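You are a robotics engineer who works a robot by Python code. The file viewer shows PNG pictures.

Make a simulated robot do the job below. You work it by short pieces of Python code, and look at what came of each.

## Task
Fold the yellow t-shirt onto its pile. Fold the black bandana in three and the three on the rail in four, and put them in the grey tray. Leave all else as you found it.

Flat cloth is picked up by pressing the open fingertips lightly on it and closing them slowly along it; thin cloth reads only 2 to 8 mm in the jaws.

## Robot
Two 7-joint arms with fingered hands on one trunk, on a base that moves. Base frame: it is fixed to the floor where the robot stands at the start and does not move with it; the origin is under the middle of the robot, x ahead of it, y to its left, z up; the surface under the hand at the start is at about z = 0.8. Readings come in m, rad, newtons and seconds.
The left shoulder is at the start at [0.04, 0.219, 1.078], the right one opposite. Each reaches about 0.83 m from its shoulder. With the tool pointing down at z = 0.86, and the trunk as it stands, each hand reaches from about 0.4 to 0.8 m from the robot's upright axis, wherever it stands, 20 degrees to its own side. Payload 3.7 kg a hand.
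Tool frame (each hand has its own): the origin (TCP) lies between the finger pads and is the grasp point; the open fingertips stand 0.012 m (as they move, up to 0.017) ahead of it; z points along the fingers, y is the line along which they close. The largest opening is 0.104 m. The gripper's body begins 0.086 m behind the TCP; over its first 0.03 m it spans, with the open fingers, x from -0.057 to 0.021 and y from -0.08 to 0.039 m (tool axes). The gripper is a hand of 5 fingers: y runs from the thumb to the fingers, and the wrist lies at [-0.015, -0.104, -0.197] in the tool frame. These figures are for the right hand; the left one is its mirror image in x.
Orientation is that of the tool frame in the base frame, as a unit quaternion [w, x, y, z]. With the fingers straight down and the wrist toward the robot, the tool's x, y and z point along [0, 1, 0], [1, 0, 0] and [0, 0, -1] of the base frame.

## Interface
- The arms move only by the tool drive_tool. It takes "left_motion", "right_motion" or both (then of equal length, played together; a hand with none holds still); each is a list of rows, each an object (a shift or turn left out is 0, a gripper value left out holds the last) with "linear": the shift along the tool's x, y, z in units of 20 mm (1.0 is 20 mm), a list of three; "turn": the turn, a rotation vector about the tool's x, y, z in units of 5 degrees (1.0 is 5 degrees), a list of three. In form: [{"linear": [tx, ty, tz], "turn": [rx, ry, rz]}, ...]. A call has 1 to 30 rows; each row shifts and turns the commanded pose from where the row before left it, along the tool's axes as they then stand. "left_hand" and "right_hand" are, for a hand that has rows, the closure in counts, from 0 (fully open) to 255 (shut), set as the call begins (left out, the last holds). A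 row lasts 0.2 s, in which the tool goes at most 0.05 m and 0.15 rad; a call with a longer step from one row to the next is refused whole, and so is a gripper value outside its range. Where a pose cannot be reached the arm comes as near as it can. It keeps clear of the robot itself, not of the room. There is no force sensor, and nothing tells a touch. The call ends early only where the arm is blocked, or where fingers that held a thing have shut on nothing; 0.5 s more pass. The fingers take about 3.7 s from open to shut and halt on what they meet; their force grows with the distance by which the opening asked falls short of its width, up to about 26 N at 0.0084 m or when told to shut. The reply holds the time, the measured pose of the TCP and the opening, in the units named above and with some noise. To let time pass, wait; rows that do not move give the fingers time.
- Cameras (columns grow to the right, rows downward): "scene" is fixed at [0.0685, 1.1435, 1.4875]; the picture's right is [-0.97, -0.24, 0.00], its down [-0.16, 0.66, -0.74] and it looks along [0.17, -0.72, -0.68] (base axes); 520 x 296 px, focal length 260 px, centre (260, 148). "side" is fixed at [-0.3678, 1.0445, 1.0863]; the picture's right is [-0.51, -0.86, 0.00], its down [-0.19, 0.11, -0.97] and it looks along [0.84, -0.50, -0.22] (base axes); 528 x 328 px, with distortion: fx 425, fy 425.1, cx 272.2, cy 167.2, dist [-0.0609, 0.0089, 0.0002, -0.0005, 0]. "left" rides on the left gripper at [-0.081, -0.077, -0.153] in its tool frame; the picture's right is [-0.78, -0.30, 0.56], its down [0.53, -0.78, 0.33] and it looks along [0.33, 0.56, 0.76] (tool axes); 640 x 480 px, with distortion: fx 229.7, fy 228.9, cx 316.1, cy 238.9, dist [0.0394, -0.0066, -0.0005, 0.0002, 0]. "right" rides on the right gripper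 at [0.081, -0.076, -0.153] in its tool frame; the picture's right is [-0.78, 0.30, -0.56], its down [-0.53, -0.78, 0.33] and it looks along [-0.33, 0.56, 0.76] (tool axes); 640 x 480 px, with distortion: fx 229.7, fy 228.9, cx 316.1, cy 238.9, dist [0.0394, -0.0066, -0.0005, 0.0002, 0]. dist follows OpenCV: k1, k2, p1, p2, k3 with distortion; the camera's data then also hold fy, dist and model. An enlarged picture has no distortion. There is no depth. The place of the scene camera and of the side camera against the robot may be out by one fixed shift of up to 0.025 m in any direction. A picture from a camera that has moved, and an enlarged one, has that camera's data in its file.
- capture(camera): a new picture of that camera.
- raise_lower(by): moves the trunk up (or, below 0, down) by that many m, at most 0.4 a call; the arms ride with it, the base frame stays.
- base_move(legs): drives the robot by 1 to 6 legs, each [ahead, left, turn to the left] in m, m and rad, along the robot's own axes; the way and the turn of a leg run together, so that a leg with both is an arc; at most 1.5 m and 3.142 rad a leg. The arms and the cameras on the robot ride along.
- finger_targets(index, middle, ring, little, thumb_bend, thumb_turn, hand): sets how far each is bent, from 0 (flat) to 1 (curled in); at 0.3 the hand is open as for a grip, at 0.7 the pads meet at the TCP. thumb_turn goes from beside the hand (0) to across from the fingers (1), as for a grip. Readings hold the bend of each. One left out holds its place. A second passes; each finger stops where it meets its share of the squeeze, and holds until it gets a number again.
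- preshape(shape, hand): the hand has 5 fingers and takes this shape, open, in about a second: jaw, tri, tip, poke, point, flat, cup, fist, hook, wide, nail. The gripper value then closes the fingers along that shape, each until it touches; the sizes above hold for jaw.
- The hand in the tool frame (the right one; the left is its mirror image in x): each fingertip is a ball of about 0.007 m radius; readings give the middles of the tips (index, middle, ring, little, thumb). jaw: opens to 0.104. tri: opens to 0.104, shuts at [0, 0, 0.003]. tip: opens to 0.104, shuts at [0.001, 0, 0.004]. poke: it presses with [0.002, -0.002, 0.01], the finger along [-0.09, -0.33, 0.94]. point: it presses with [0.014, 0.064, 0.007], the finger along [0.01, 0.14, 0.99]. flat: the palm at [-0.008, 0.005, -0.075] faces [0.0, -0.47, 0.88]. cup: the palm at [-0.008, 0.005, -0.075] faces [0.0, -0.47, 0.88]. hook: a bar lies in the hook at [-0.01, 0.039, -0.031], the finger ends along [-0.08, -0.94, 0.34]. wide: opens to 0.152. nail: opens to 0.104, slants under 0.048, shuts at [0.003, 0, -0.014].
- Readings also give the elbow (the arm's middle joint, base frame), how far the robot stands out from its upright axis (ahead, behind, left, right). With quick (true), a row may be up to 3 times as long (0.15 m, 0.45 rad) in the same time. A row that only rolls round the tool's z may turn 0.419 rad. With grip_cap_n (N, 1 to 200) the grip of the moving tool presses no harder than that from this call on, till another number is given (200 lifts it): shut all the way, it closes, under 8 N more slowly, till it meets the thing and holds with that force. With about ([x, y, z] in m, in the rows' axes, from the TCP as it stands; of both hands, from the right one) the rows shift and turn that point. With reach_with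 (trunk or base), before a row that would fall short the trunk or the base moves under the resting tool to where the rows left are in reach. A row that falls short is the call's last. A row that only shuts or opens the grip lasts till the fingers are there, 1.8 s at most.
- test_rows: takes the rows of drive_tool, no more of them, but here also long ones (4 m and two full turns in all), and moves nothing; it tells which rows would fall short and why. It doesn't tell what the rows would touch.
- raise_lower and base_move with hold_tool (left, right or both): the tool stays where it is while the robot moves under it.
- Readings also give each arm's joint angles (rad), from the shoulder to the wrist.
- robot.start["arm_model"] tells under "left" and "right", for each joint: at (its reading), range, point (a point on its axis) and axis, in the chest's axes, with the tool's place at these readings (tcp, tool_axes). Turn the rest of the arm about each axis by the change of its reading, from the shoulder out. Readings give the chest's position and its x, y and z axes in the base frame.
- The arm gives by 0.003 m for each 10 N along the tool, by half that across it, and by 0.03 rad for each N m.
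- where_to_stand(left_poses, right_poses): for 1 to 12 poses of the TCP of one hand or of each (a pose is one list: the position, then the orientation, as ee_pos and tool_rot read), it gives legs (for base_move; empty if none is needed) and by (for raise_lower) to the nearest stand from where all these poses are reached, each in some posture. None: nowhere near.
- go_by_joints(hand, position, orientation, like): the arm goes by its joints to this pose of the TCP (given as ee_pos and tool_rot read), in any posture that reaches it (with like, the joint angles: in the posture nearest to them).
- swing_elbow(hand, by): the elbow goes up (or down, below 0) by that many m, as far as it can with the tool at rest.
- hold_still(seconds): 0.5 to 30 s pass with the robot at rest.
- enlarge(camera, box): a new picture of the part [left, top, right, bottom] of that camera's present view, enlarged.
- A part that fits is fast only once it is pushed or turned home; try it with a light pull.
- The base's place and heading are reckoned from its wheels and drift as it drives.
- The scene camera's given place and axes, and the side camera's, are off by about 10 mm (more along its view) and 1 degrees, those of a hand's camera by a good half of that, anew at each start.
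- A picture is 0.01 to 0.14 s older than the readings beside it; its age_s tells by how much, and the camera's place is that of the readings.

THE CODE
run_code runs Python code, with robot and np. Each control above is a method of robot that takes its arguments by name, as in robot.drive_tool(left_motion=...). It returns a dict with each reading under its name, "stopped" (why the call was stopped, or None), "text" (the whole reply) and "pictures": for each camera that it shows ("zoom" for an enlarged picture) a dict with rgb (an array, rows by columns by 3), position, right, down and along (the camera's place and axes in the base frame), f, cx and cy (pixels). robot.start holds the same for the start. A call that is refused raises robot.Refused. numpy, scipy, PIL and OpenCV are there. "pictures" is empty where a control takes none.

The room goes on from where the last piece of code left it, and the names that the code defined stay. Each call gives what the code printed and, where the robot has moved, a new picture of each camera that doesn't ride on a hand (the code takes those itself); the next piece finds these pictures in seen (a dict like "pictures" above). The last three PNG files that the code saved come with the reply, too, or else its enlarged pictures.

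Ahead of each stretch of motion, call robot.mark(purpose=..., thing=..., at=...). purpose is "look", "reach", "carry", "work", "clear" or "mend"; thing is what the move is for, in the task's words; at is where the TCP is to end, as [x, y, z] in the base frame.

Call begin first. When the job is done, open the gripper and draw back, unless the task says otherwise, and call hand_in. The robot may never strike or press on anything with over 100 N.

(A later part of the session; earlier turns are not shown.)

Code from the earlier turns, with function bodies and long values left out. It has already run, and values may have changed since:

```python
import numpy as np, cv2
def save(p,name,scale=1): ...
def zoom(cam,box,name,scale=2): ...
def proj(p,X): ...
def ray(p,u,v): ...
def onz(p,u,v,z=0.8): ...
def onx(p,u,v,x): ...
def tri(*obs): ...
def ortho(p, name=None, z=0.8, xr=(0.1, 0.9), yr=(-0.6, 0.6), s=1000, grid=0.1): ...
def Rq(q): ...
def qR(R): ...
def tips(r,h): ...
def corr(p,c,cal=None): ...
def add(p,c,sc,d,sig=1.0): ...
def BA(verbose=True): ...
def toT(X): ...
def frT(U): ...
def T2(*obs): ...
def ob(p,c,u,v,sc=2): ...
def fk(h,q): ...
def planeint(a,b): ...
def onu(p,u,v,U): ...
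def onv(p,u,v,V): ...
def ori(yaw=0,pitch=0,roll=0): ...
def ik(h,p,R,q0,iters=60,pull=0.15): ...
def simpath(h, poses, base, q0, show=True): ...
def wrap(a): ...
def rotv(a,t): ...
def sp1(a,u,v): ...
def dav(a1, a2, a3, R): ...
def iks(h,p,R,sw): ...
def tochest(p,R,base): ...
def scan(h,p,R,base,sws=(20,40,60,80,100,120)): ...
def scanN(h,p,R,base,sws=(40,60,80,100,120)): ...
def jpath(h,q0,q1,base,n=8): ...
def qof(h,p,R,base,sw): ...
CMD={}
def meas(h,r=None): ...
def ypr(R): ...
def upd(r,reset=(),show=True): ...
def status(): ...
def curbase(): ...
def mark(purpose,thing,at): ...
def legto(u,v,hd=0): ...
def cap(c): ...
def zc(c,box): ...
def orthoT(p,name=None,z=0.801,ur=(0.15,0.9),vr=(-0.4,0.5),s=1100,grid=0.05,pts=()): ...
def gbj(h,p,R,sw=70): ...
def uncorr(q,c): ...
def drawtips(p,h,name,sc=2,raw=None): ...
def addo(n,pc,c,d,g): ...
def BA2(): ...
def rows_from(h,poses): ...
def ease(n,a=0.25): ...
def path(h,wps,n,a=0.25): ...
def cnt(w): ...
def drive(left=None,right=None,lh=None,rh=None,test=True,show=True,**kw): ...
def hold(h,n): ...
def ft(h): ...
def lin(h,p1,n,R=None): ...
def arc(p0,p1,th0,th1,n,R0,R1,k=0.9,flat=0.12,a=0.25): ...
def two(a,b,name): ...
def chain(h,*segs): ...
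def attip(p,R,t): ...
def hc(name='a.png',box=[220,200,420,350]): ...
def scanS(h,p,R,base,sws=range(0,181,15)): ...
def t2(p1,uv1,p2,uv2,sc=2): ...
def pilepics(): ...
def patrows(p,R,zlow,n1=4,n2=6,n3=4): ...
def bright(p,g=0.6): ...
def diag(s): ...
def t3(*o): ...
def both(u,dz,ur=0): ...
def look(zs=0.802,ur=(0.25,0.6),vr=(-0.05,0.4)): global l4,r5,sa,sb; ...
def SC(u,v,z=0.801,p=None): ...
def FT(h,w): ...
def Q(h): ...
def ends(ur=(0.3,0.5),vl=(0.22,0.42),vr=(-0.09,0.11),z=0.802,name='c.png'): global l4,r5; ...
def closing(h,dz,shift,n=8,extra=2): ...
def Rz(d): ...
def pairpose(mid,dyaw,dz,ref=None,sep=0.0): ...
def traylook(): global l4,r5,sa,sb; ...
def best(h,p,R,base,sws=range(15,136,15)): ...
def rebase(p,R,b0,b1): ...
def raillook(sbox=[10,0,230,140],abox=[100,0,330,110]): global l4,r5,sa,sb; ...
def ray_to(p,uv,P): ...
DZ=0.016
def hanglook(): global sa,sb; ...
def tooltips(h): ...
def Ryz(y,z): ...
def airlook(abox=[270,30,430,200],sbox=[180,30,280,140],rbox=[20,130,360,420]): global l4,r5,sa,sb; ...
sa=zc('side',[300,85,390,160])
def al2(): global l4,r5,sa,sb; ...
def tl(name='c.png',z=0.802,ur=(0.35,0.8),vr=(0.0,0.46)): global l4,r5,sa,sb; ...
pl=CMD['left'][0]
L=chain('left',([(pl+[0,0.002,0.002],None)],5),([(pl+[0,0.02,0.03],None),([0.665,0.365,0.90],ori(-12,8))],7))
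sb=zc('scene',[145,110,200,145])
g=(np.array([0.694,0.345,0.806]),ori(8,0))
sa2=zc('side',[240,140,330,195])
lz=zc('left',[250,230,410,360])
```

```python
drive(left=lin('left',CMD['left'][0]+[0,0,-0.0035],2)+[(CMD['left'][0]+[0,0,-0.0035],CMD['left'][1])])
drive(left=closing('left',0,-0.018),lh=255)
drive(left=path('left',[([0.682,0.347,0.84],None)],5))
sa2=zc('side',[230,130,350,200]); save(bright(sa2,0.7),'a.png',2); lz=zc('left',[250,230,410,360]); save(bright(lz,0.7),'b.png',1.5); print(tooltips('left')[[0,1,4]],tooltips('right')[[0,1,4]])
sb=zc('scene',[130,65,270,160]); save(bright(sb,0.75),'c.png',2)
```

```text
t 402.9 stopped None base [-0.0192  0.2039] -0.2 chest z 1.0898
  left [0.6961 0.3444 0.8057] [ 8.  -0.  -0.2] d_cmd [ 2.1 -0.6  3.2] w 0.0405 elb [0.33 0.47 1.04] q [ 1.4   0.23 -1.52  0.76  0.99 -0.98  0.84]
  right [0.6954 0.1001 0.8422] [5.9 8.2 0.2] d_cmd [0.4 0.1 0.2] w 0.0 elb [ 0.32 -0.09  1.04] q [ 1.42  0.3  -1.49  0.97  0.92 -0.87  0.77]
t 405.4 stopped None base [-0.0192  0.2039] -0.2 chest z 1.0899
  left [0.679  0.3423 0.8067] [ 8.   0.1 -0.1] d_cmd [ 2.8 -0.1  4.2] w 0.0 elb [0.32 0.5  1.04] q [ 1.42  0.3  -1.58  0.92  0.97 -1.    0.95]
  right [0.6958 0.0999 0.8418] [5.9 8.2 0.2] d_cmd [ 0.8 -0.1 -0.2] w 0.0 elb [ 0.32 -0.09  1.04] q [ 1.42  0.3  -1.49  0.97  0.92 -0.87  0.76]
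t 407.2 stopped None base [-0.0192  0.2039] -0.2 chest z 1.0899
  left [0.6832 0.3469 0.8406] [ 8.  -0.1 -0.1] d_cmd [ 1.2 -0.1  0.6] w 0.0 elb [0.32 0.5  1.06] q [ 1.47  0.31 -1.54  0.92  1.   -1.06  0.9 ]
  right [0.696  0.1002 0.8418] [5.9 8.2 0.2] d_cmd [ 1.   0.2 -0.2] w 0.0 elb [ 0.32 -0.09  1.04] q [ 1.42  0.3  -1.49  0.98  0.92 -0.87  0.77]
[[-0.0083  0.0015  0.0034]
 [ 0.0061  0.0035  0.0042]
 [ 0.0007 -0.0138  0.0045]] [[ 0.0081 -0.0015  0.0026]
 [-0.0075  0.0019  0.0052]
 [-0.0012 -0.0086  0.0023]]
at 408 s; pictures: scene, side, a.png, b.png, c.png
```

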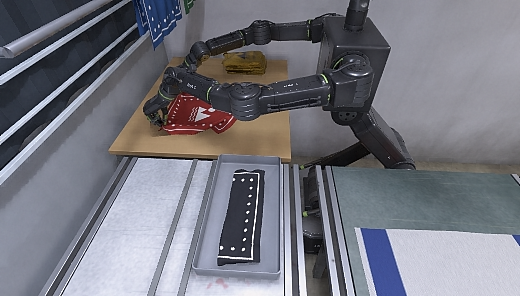

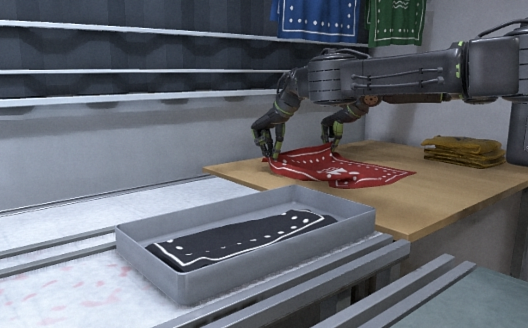

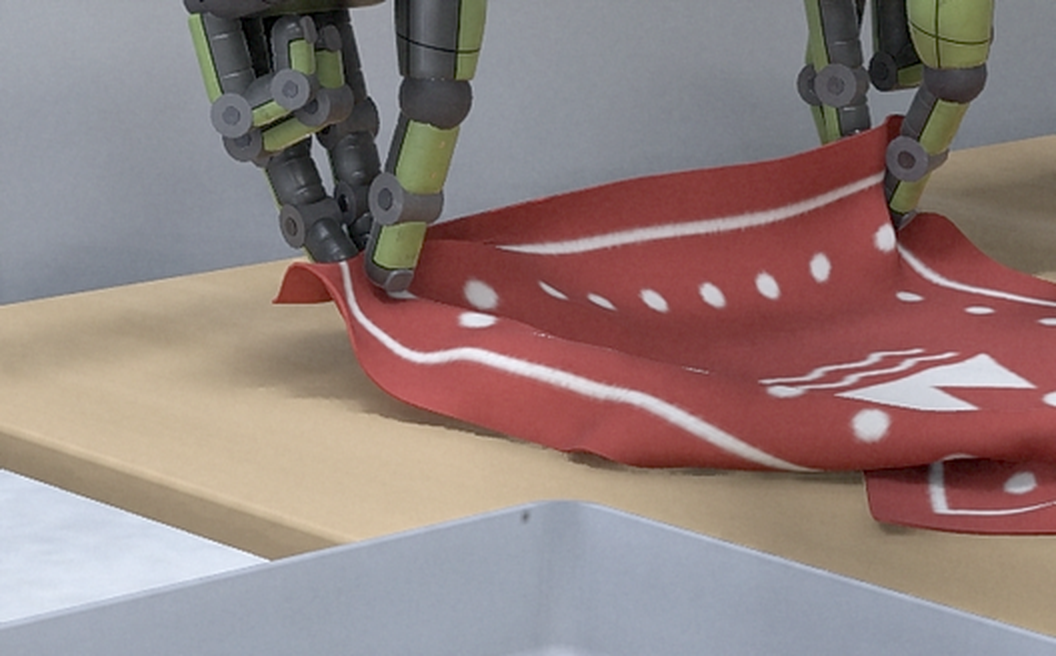

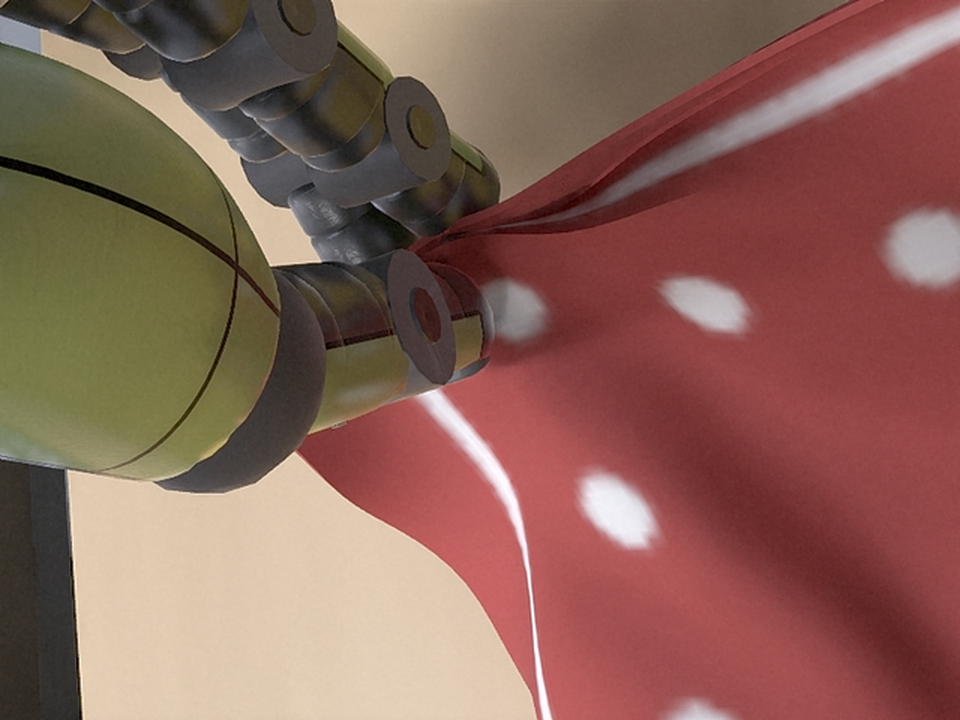

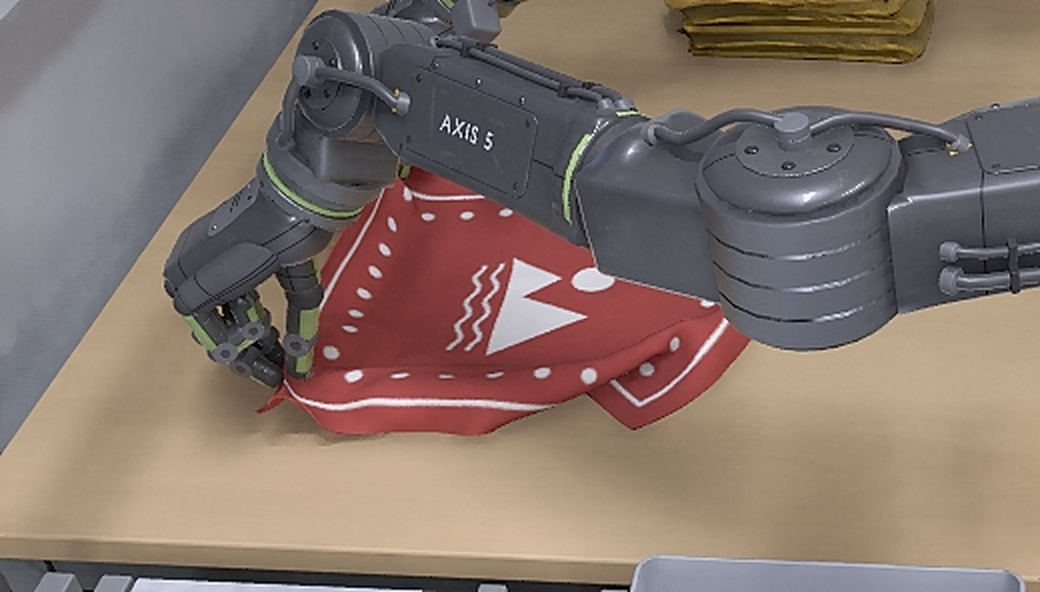

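```python
mark('carry','red bandana',[0.43,0.35,1.11])
L=path('left',[([0.575,0.349,0.975],ori(4,18)),([0.432,0.350,1.112],ori(2,30))],16)
R=path('right',[([0.58,0.100,0.975+DZ],ori(5,18)),([0.432,0.100,1.112+DZ],ori(5,30))],16)
drive(left=L,right=R); hanglook()
```

```text
t 411.9 stopped None base [-0.0192  0.2039] -0.2 chest z 1.0896
  left [0.4334 0.3492 1.1113] [ 2.2 29.9  0.2] d_cmd [ 1.4 -0.8 -0.7] w 0.0 elb [0.23 0.64 1.18] q [ 1.94  0.84 -1.36  2.35  0.91 -1.67  1.44]
  right [0.4314 0.1003 1.1273] [ 4.8 29.7  0.3] d_cmd [-0.6  0.3 -0.7] w 0.0 elb [ 0.25 -0.22  1.17] q [ 1.89  0.73 -1.25  2.29  0.94 -1.66  1.37]
at 413 s; pictures: scene, side, a.png, b.png
```

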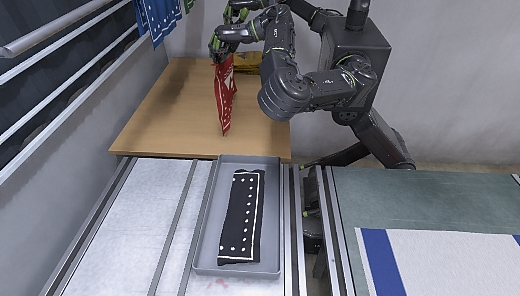

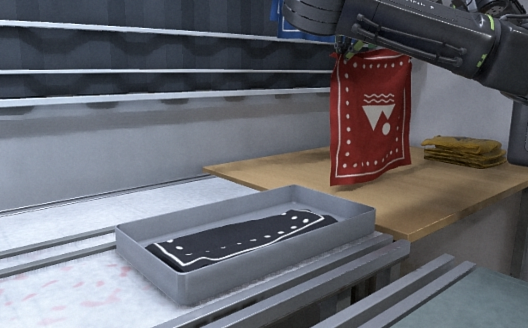

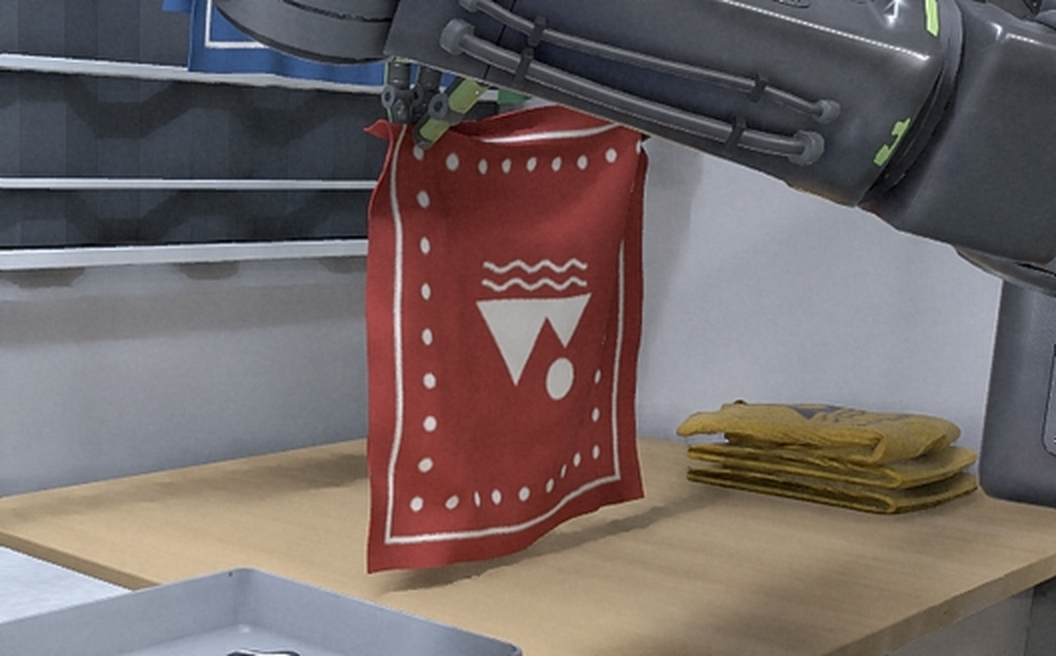

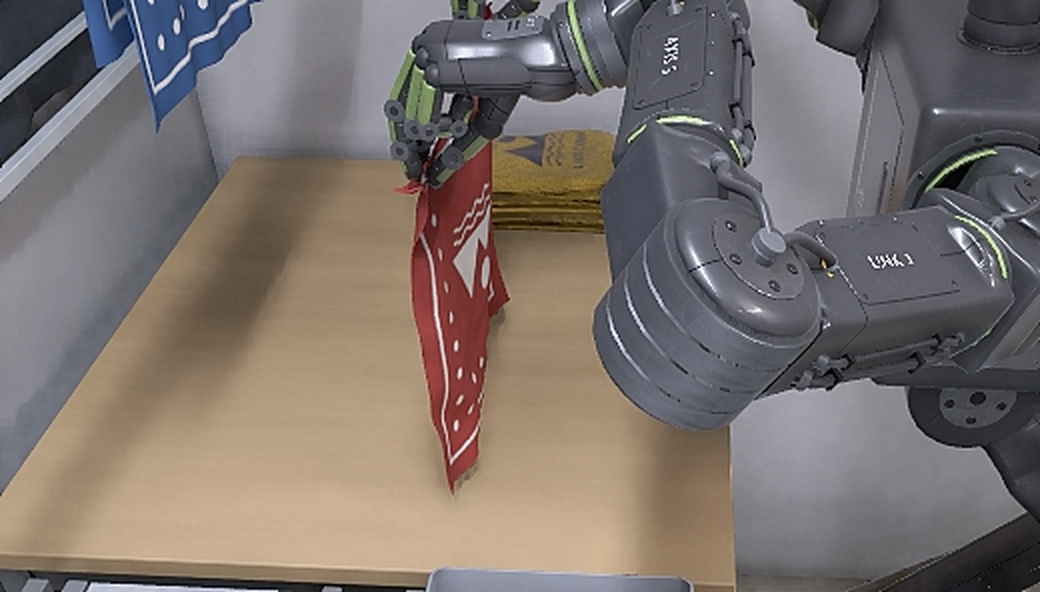

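```python
print(t2(sb,(453,492),sa,(368,572)),t2(sb,(510,299),sa,(644,497)))
print('left dots',t2(sb,(456,426),sa,(417,505)),t2(sb,(458,400),sa,(426,465)))
def layfold(h,v,ztouch,x0,yaw,dz,ell):
    # ell: cloth length under the pinch; x0: TCP u at touch-down
    zt=ztouch; far=x0+0.205; 
    s1=([([x0+0.012,v,zt-0.006],ori(yaw,29)),([x0+0.11,v,zt-0.102],ori(yaw,24)),([far,v,zt-0.195],ori(yaw,22))],15)
    s2=([([x0+0.14,v,0.885+dz],ori(yaw,32)),([x0+0.075,v,0.853+dz],ori(yaw,42))],12)
    return chain(h,s1,s2)
```

```text
(array([0.4393, 0.3686, 0.8186]), [0.0008, 0.0008]) (array([0.4271, 0.052 , 0.8279]), [0.0001, 0.0001])
left dots (array([0.4403, 0.3203, 0.8575]), [0.0003, 0.0003]) (array([0.4359, 0.3185, 0.886 ]), [0.0007, 0.0007])
at 413 s; pictures: none, as the robot has not moved
```

```python
def layfold(h,v,zt,x0,yaw,dz):
    s1=([([x0+0.018,v,zt-0.004],ori(yaw,29)),([x0+0.113,v,zt-0.100],ori(yaw,24)),([x0+0.208,v,zt-0.195],ori(yaw,22))],16)
    s2=([([x0+0.145,v,0.882+dz],ori(yaw,32)),([x0+0.085,v,0.850+dz],ori(yaw,42))],12)
    return chain(h,s1,s2)
mark('work','red bandana',[0.47,0.35,0.82])
drive(left=layfold('left',0.350,1.093,0.432,2,0),right=layfold('right',0.100,1.101,0.432,5,0.012))
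tl(ur=(0.38,0.7))
```

```text
t 419.5 stopped None base [-0.0192  0.2039] -0.2 chest z 1.0901
  left [0.5179 0.3491 0.8494] [ 1.9 42.1  0.1] d_cmd [ 0.9 -0.9 -0.6] w 0.0 elb [0.24 0.63 1.  ] q [ 1.2   0.79 -1.74  2.1  -0.3  -1.39  1.77]
  right [0.517  0.1014 0.862 ] [ 4.8 42.   0.2] d_cmd [-0.   1.4 -0. ] w 0.0 elb [ 0.24 -0.21  0.99] q [ 1.15  0.73 -1.64  2.1  -0.29 -1.3   1.66]
at 419 s; pictures: scene, side, a.png, b.png, c.png
```

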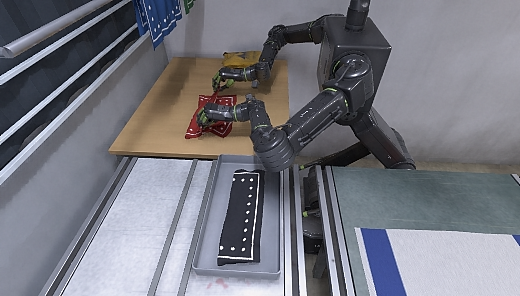

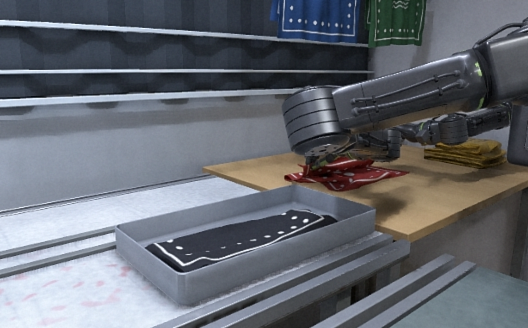

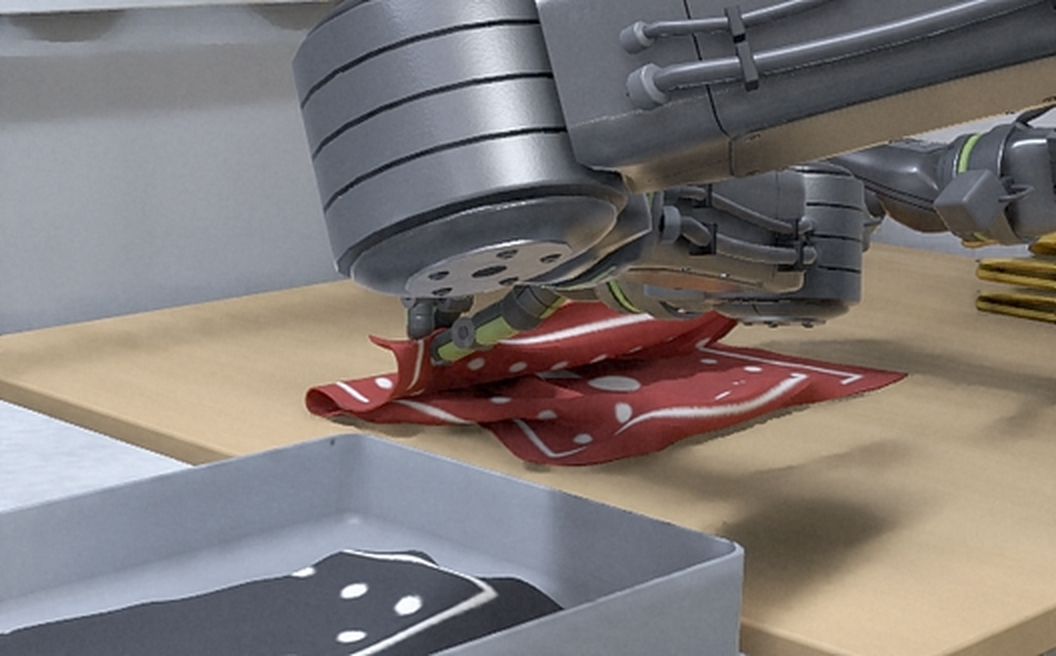

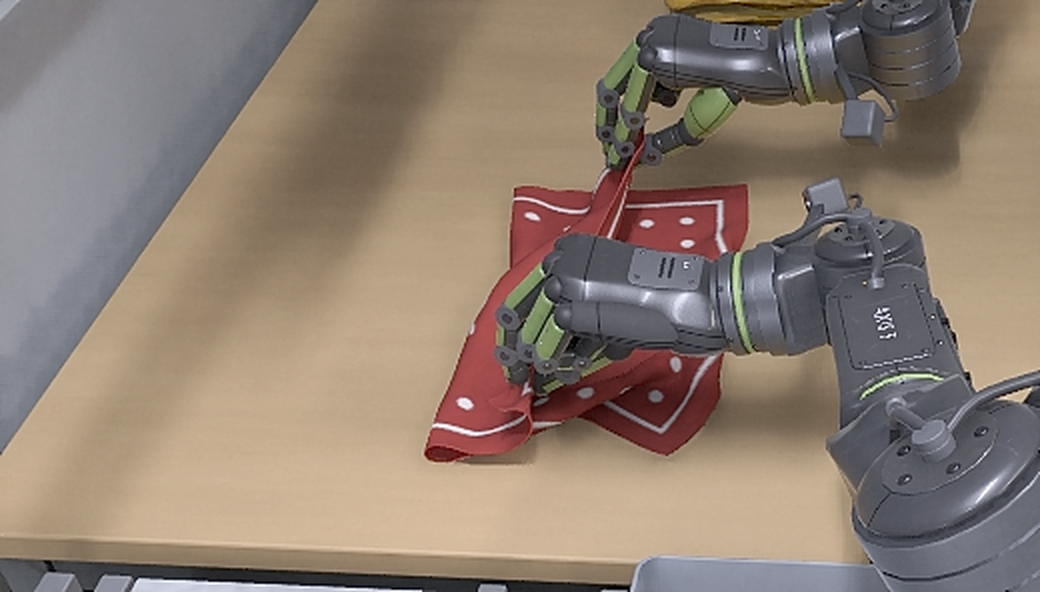

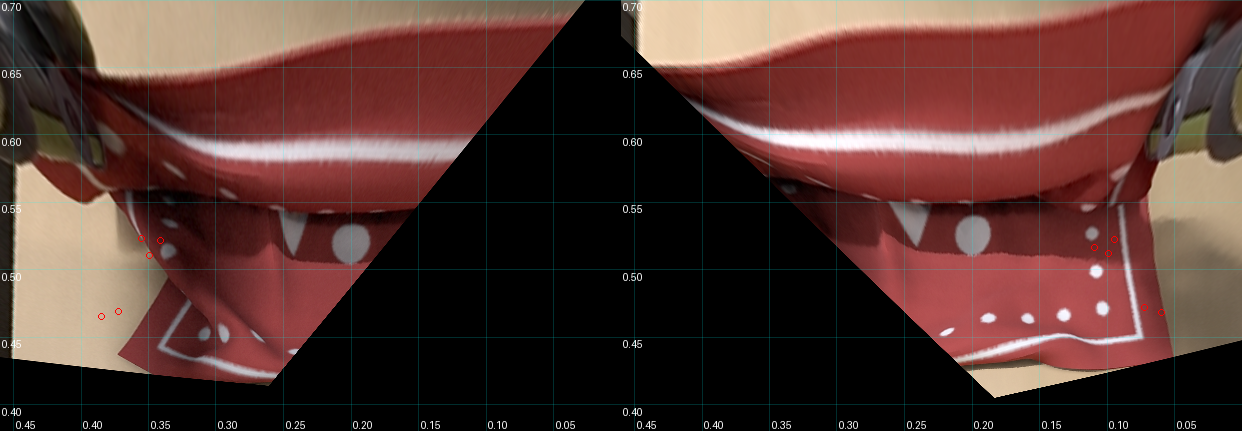

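```python
sa2=zc('side',[285,150,410,200]); save(bright(sa2,0.7),'a.png',2); sb2=zc('scene',[180,105,240,145]); save(bright(sb2,0.7),'b.png',2); lz=zc('left',[290,230,640,480]); save(bright(lz,0.7),'c.png',1.6)
```

```text
at 419 s; pictures: a.png, b.png, c.png
```

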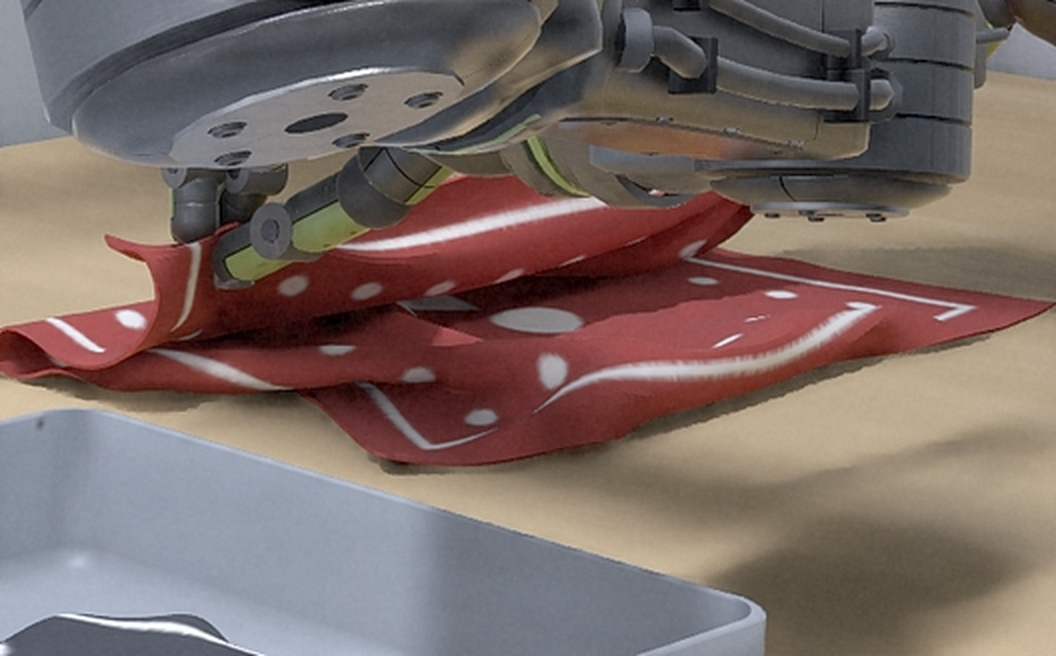

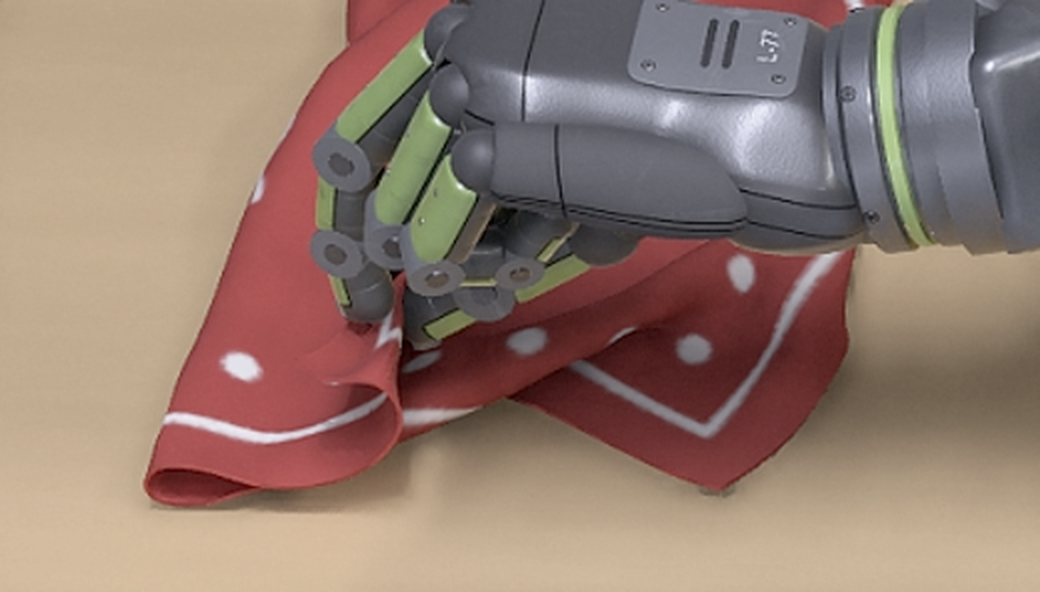

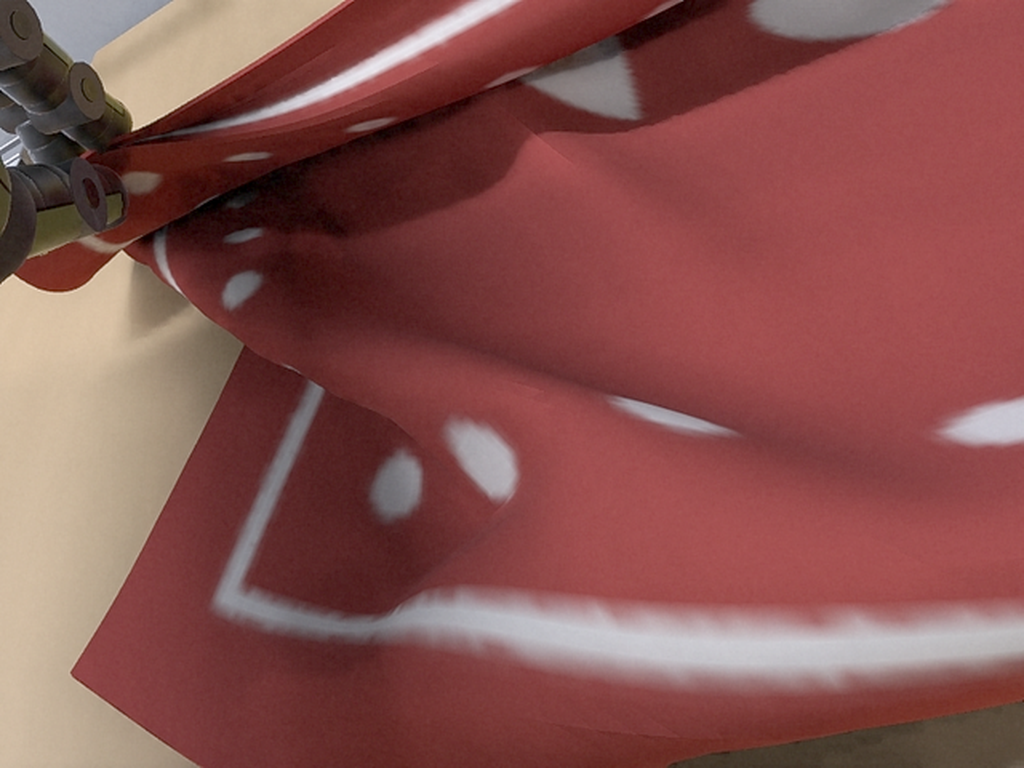

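```python
mark('mend','red bandana',[0.39,0.35,1.11])
L=path('left',[([0.52,0.35,0.93],ori(2,34)),([0.45,0.35,1.06],ori(2,24)),([0.392,0.350,1.112],ori(2,20))],16)
R=path('right',[([0.52,0.10,0.94],ori(5,34)),([0.45,0.10,1.07],ori(5,24)),([0.392,0.100,1.12],ori(5,20))],16)
ql=simpath('left',L[7::8],curbase(),Q('left')); qr=simpath('right',R[7::8],curbase(),Q('right'))
drive(left=L,right=R); hanglook()
```

```text
left [0.497 0.35  0.998] err 0.000 q [ 1.59  0.85 -1.48  2.26  0.5  -1.48  1.46] elb [0.24 0.64 1.1 ] wr [0.31 0.36 1.12]
left [0.392 0.35  1.112] err 0.000 q [ 1.99  0.85 -1.28  2.34  1.2  -1.75  1.43] elb [0.22 0.64 1.19] wr [0.23 0.36 1.26]
right [0.496 0.1   1.008] err 0.000 q [ 1.53  0.73 -1.38  2.21  0.52 -1.47  1.36] elb [ 0.27 -0.22  1.08] wr [0.31 0.07 1.13]
right [0.392 0.1   1.12 ] err 0.000 q [ 1.93  0.7  -1.2   2.28  1.17 -1.75  1.39] elb [ 0.25 -0.21  1.19] wr [0.23 0.07 1.27]
t 423.2 stopped None base [-0.0192  0.2039] -0.2 chest z 1.0895
  left [0.393  0.3493 1.112 ] [ 2.4 20.1 -0.1] d_cmd [ 1.  -0.7 -0. ] w 0.0 elb [0.23 0.64 1.18] q [ 1.93  0.81 -1.2   2.33  1.17 -1.81  1.42]
  right [0.3919 0.101  1.1195] [ 5.1 20.1  0.2] d_cmd [-0.1  1.  -0.5] w 0.0 elb [ 0.26 -0.21  1.18] q [ 1.89  0.7  -1.15  2.29  1.16 -1.78  1.38]
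at 425 s; pictures: scene, side, a.png, b.png
```

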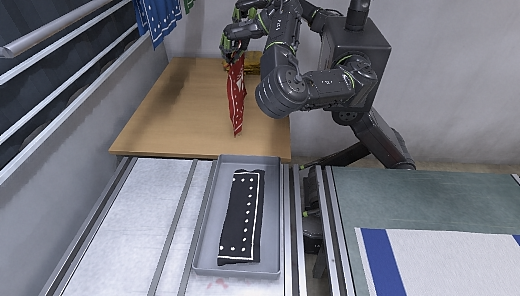

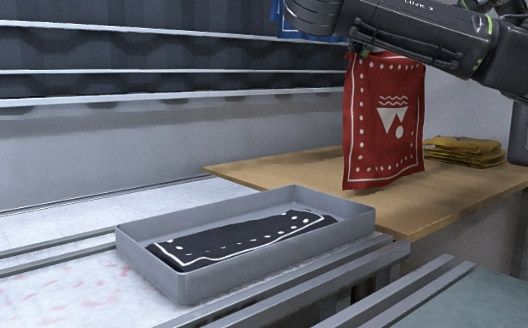

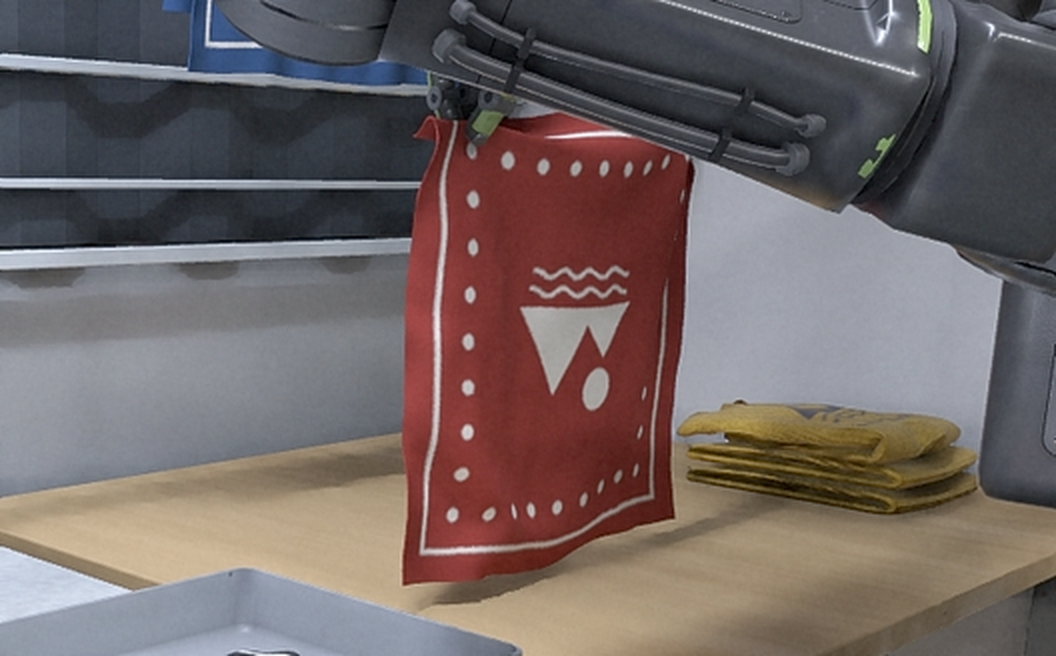

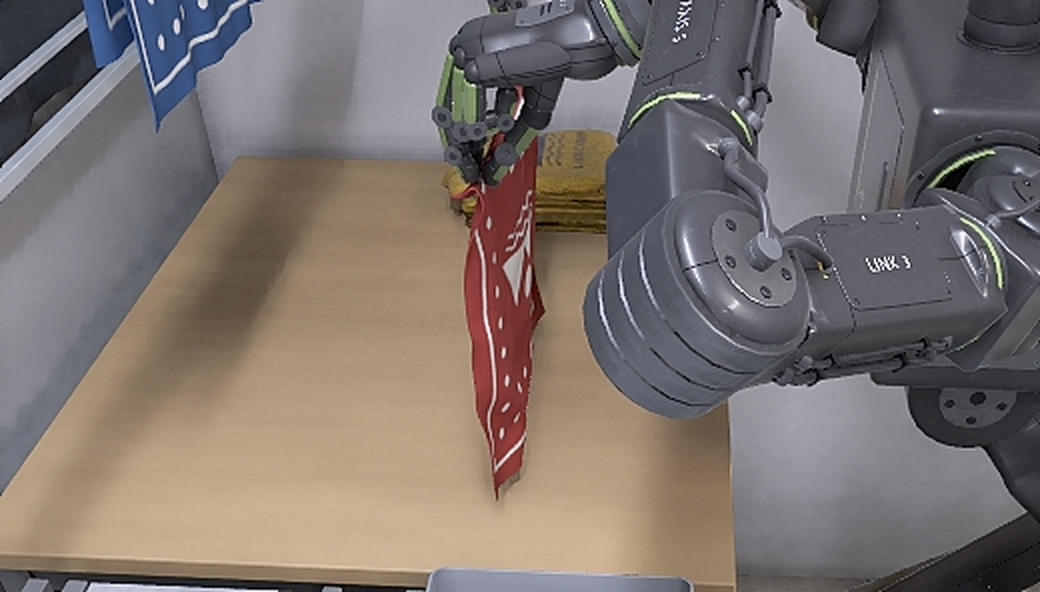

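```python
def layfold(h,v,zt,x0,yaw,dz,stop=0.115):
    s1=([([x0+0.055,v,zt-0.008],ori(yaw,22)),([x0+0.168,v,zt-0.090],ori(yaw,20)),([x0+0.278,v,zt-0.192],ori(yaw,18))],16)
    s2=([([x0+0.19,v,0.880+dz],ori(yaw,30)),([x0+stop,v,0.850+dz],ori(yaw,42))],13)
    return chain(h,s1,s2)
mark('work','red bandana',[0.46,0.35,0.82])
drive(left=layfold('left',0.350,1.093,0.392,2,0),right=layfold('right',0.100,1.101,0.392,5,0.012))
tl(ur=(0.36,0.68))
```

```text
t 432.5 stopped None base [-0.0192  0.2039] -0.2 chest z 1.0903
  left [0.5086 0.3491 0.8501] [ 1.9 42.2 -0. ] d_cmd [ 1.6 -0.9  0.1] w 0.0 elb [0.23 0.64 0.98] q [ 1.11  0.81 -1.65  2.13 -0.34 -1.39  1.71]
  right [0.5067 0.1019 0.8616] [ 4.6 41.8  0.5] d_cmd [-0.3  1.9 -0.4] w 0.0 elb [ 0.23 -0.22  0.97] q [ 1.07  0.74 -1.56  2.13 -0.31 -1.31  1.6 ]
at 432 s; pictures: scene, side, a.png, b.png, c.png
```

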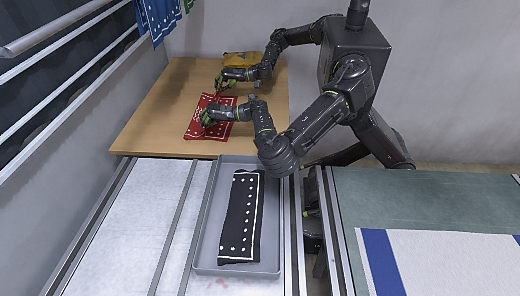

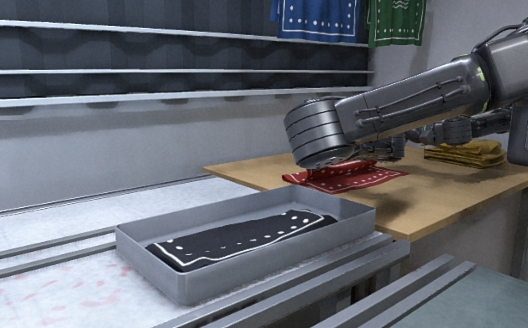

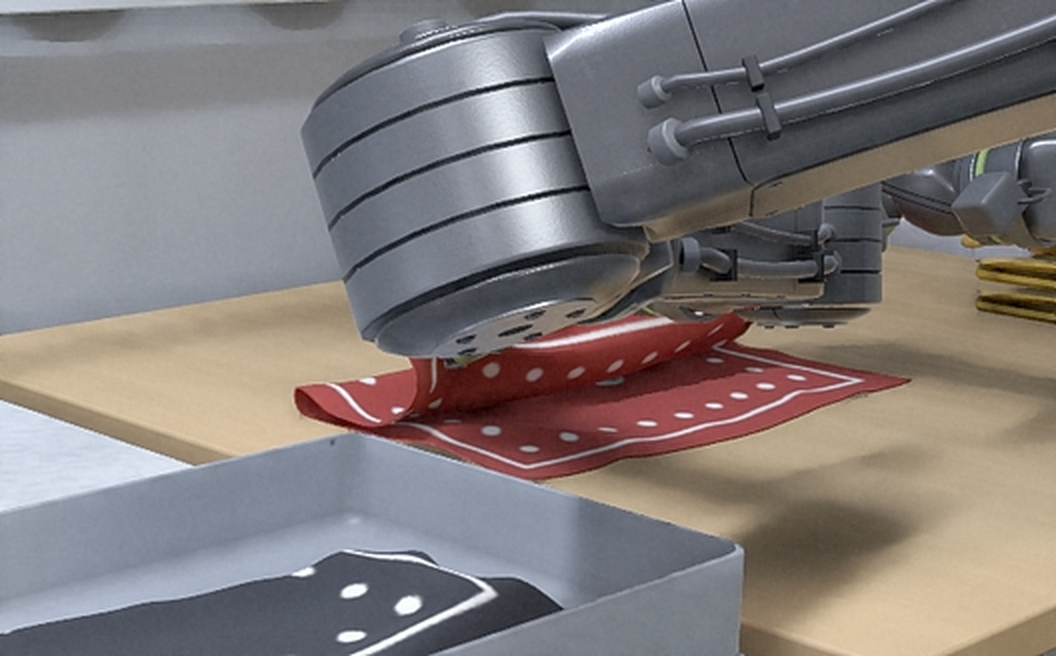

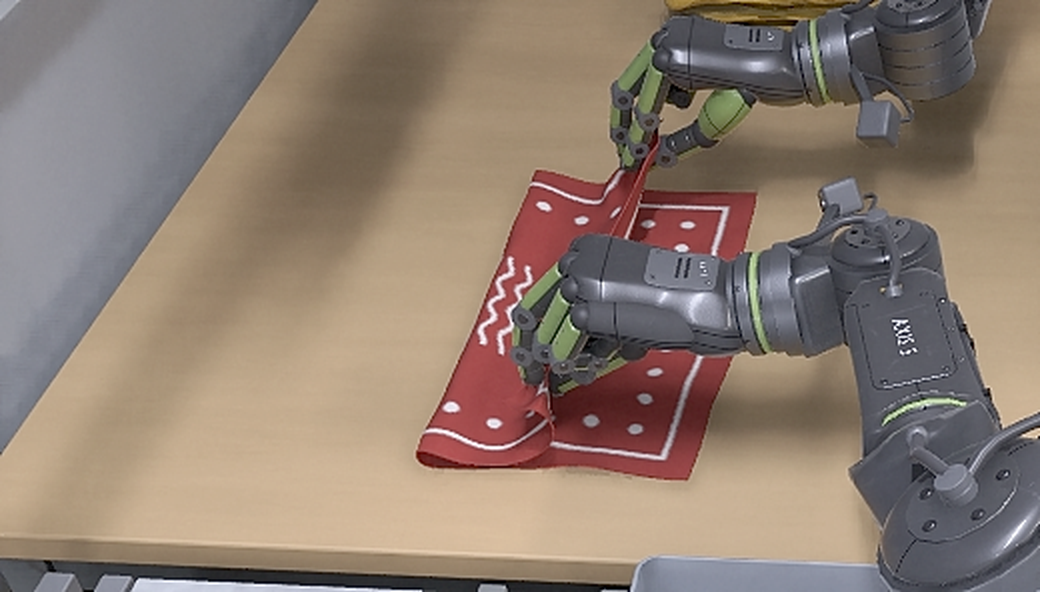

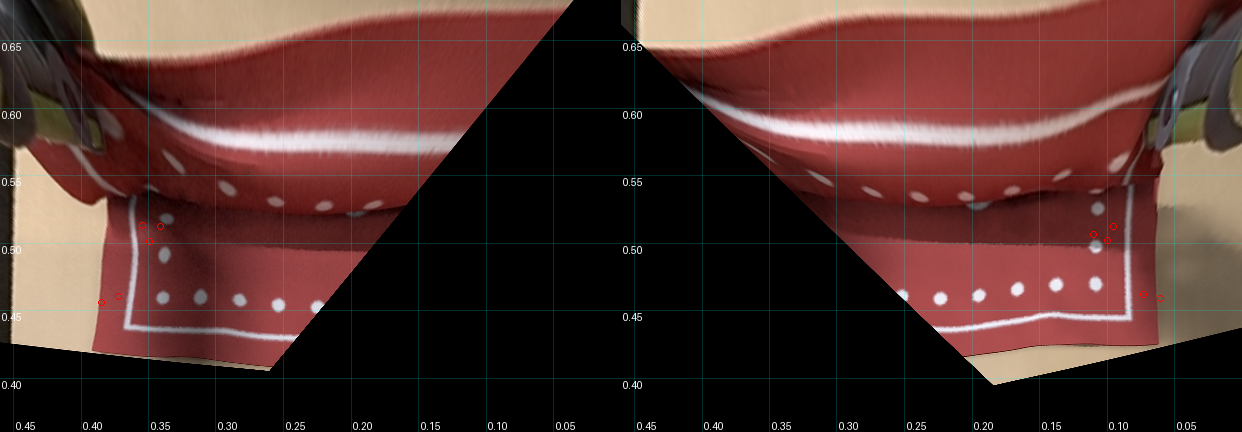

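```python
print('hem',SC(688,479).round(3),SC(757,193).round(3)); print('crease',SC(418,457,0.808).round(3),SC(533,177,0.808).round(3))
print('top dots L',SC(450,407,0.812).round(3),SC(493,423,0.808).round(3),'R',SC(543,206,0.812).round(3),SC(581,220,0.808).round(3))
print('bot dots L',SC(636,429).round(3),SC(591,421).round(3),'R',SC(688,225).round(3),SC(647,224).round(3))
```

```text
hem [0.428 0.379 0.801] [0.426 0.054 0.801]
crease [0.596 0.378 0.808] [0.598 0.055 0.808]
top dots L [0.587 0.334 0.812] [0.557 0.342 0.808] R [0.579 0.1   0.812] [0.549 0.11  0.808]
bot dots L [0.468 0.334 0.801] [0.498 0.328 0.801] R [0.472 0.101 0.801] [0.502 0.102 0.801]
at 432 s; pictures: none, as the robot has not moved
```

```python
L=path('left',[([0.478,0.350,0.828],ori(2,45)),([0.457,0.350,0.820],ori(2,46))],9)
R=path('right',[([0.478,0.099,0.840],ori(5,45)),([0.457,0.098,0.832],ori(5,46))],9)
drive(left=L,right=R); sb=zc('scene',[170,80,250,150]); save(bright(sb,0.75),'b.png',2); hc('c.png',[220,200,520,420])
```

```text
t 434.5 stopped None base [-0.0192  0.2039] -0.2 chest z 1.09
  left [0.4581 0.3486 0.82  ] [ 2.3 45.8 -0.1] d_cmd [ 1.1 -1.4 -0. ] w 0.0 elb [0.21 0.64 0.96] q [ 0.98  0.81 -1.74  2.2  -0.58 -1.52  1.78]
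  right [0.4568 0.0995 0.832 ] [ 4.6 46.1  0.4] d_cmd [-0.2  1.5 -0. ] w 0.0 elb [ 0.21 -0.22  0.94] q [ 0.93  0.76 -1.65  2.21 -0.59 -1.41  1.68]
at 435 s; pictures: scene, side, b.png, c.png
```

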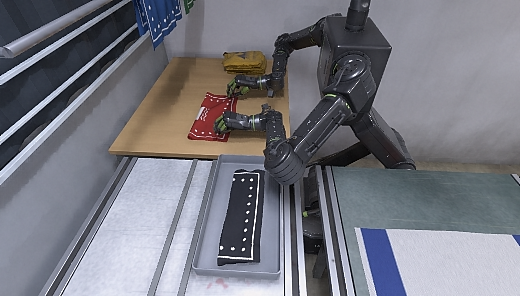

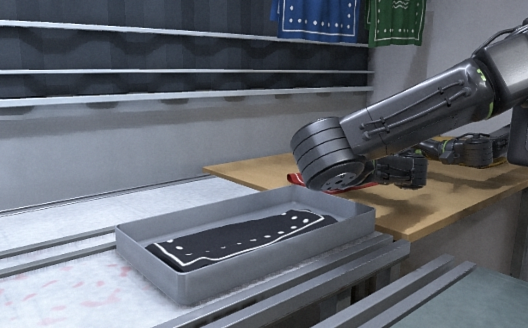

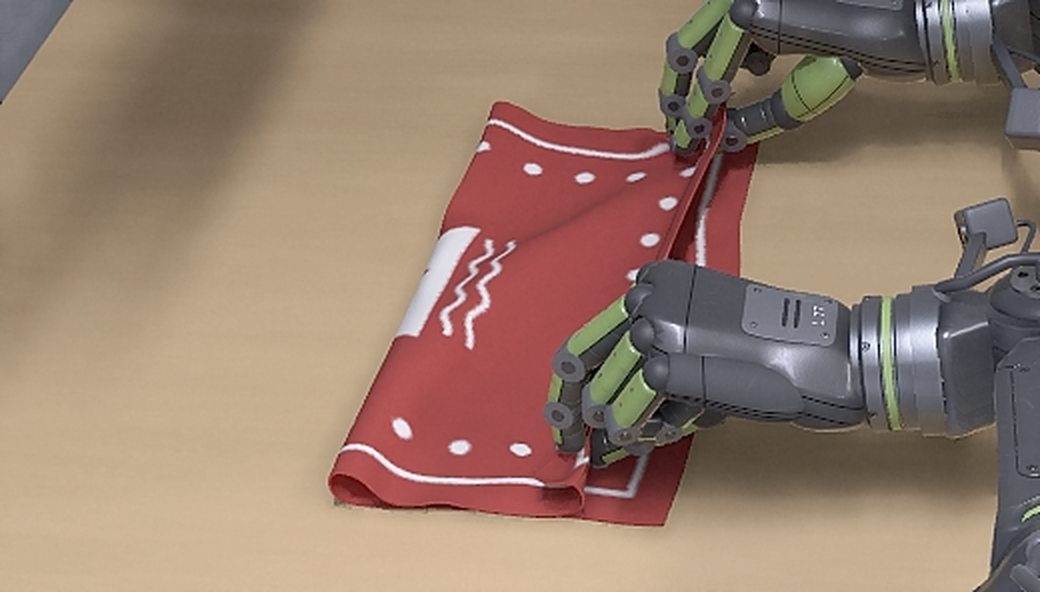

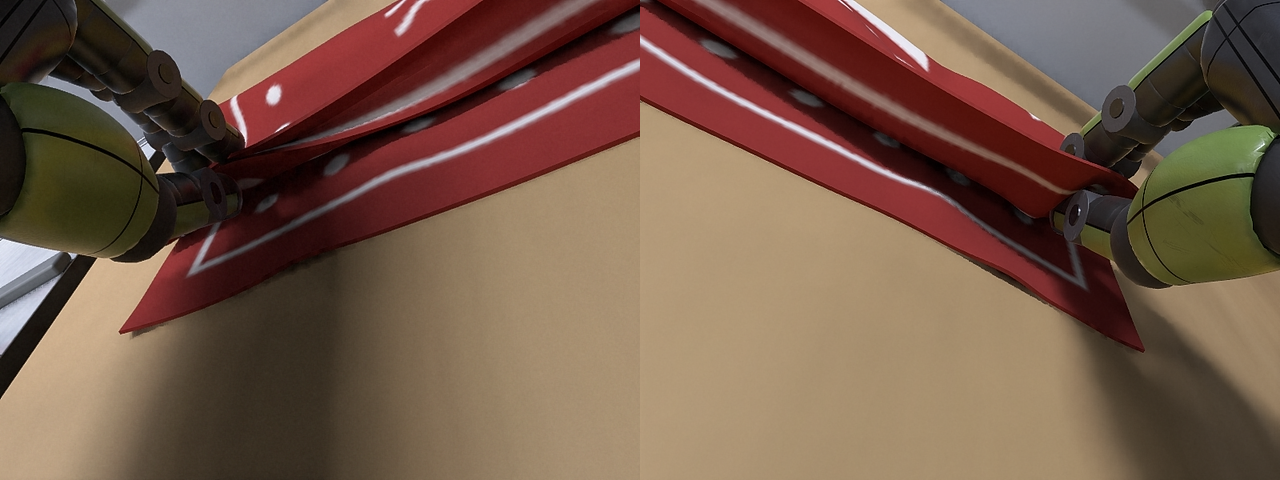

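```python
print('hem',SC(664,526).round(3),SC(757,146).round(3)); print('crease',SC(330,490,0.809).round(3),SC(494,106,0.809).round(3))
print('top dots L',[SC(*x).round(3) for x in [(401,427,0.812),(459,447,0.805),(520,449,0.806)]])
print('top dots R',[SC(*x).round(3) for x in [(483,147,0.814),(532,169,0.806),(584,178,0.805),(636,177,0.808)]])
```

```text
hem [0.427 0.381 0.801] [0.425 0.065 0.801]
crease [0.581 0.376 0.809] [0.576 0.047 0.809]
top dots L [array([0.558, 0.333, 0.812]), array([0.531, 0.337, 0.805]), array([0.502, 0.338, 0.806])]
top dots R [array([0.571, 0.097, 0.814]), array([0.543, 0.104, 0.806]), array([0.514, 0.11 , 0.805]), array([0.485, 0.111, 0.808])]
at 435 s; pictures: none, as the robot has not moved
```

```python
pl,Rl=CMD['left']; pr,Rr_=CMD['right']
drive(right=path('right',[(pr+[0.011,-0.003,-0.001],None)],3),show=False); pr=CMD['right'][0]
mark('clear','red bandana',[0.44,0.34,0.89])
l1=pl+Rl@np.array([0,0.010,0]); r1=pr+Rr_@np.array([0,0.010,0])
l2=l1+np.array([-0.035,0.004,0.016]); r2=r1+np.array([-0.035,-0.002,0.016])
L=chain('left',([(l1,None)],6),([(l2,None),([0.44,0.335,0.895],ori(-25,15))],9))
R=chain('right',([(r1,None)],6),([(r2,None),([0.44,0.08,0.905],ori(10,15))],9))
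drive(left=L,right=R,lh=cnt(0.036),rh=cnt(0.036)); tl(ur=(0.36,0.68))
```

```text
t 440.0 stopped None base [-0.0192  0.2039] -0.2 chest z 1.0907
  left [0.4414 0.3346 0.8951] [-24.8  15.1   0.1] d_cmd [ 1.4 -0.4  0.1] w 0.0354 elb [0.2  0.68 1.08] q [ 1.54  1.03 -1.66  2.28  0.69 -0.95  1.12]
  right [0.4395 0.0817 0.9054] [10.1 15.  -0.2] d_cmd [-0.5  1.7  0.4] w 0.0355 elb [ 0.23 -0.25  1.04] q [ 1.33  0.86 -1.39  2.32  0.58 -1.4   1.29]
at 440 s; pictures: scene, side, a.png, b.png, c.png
```

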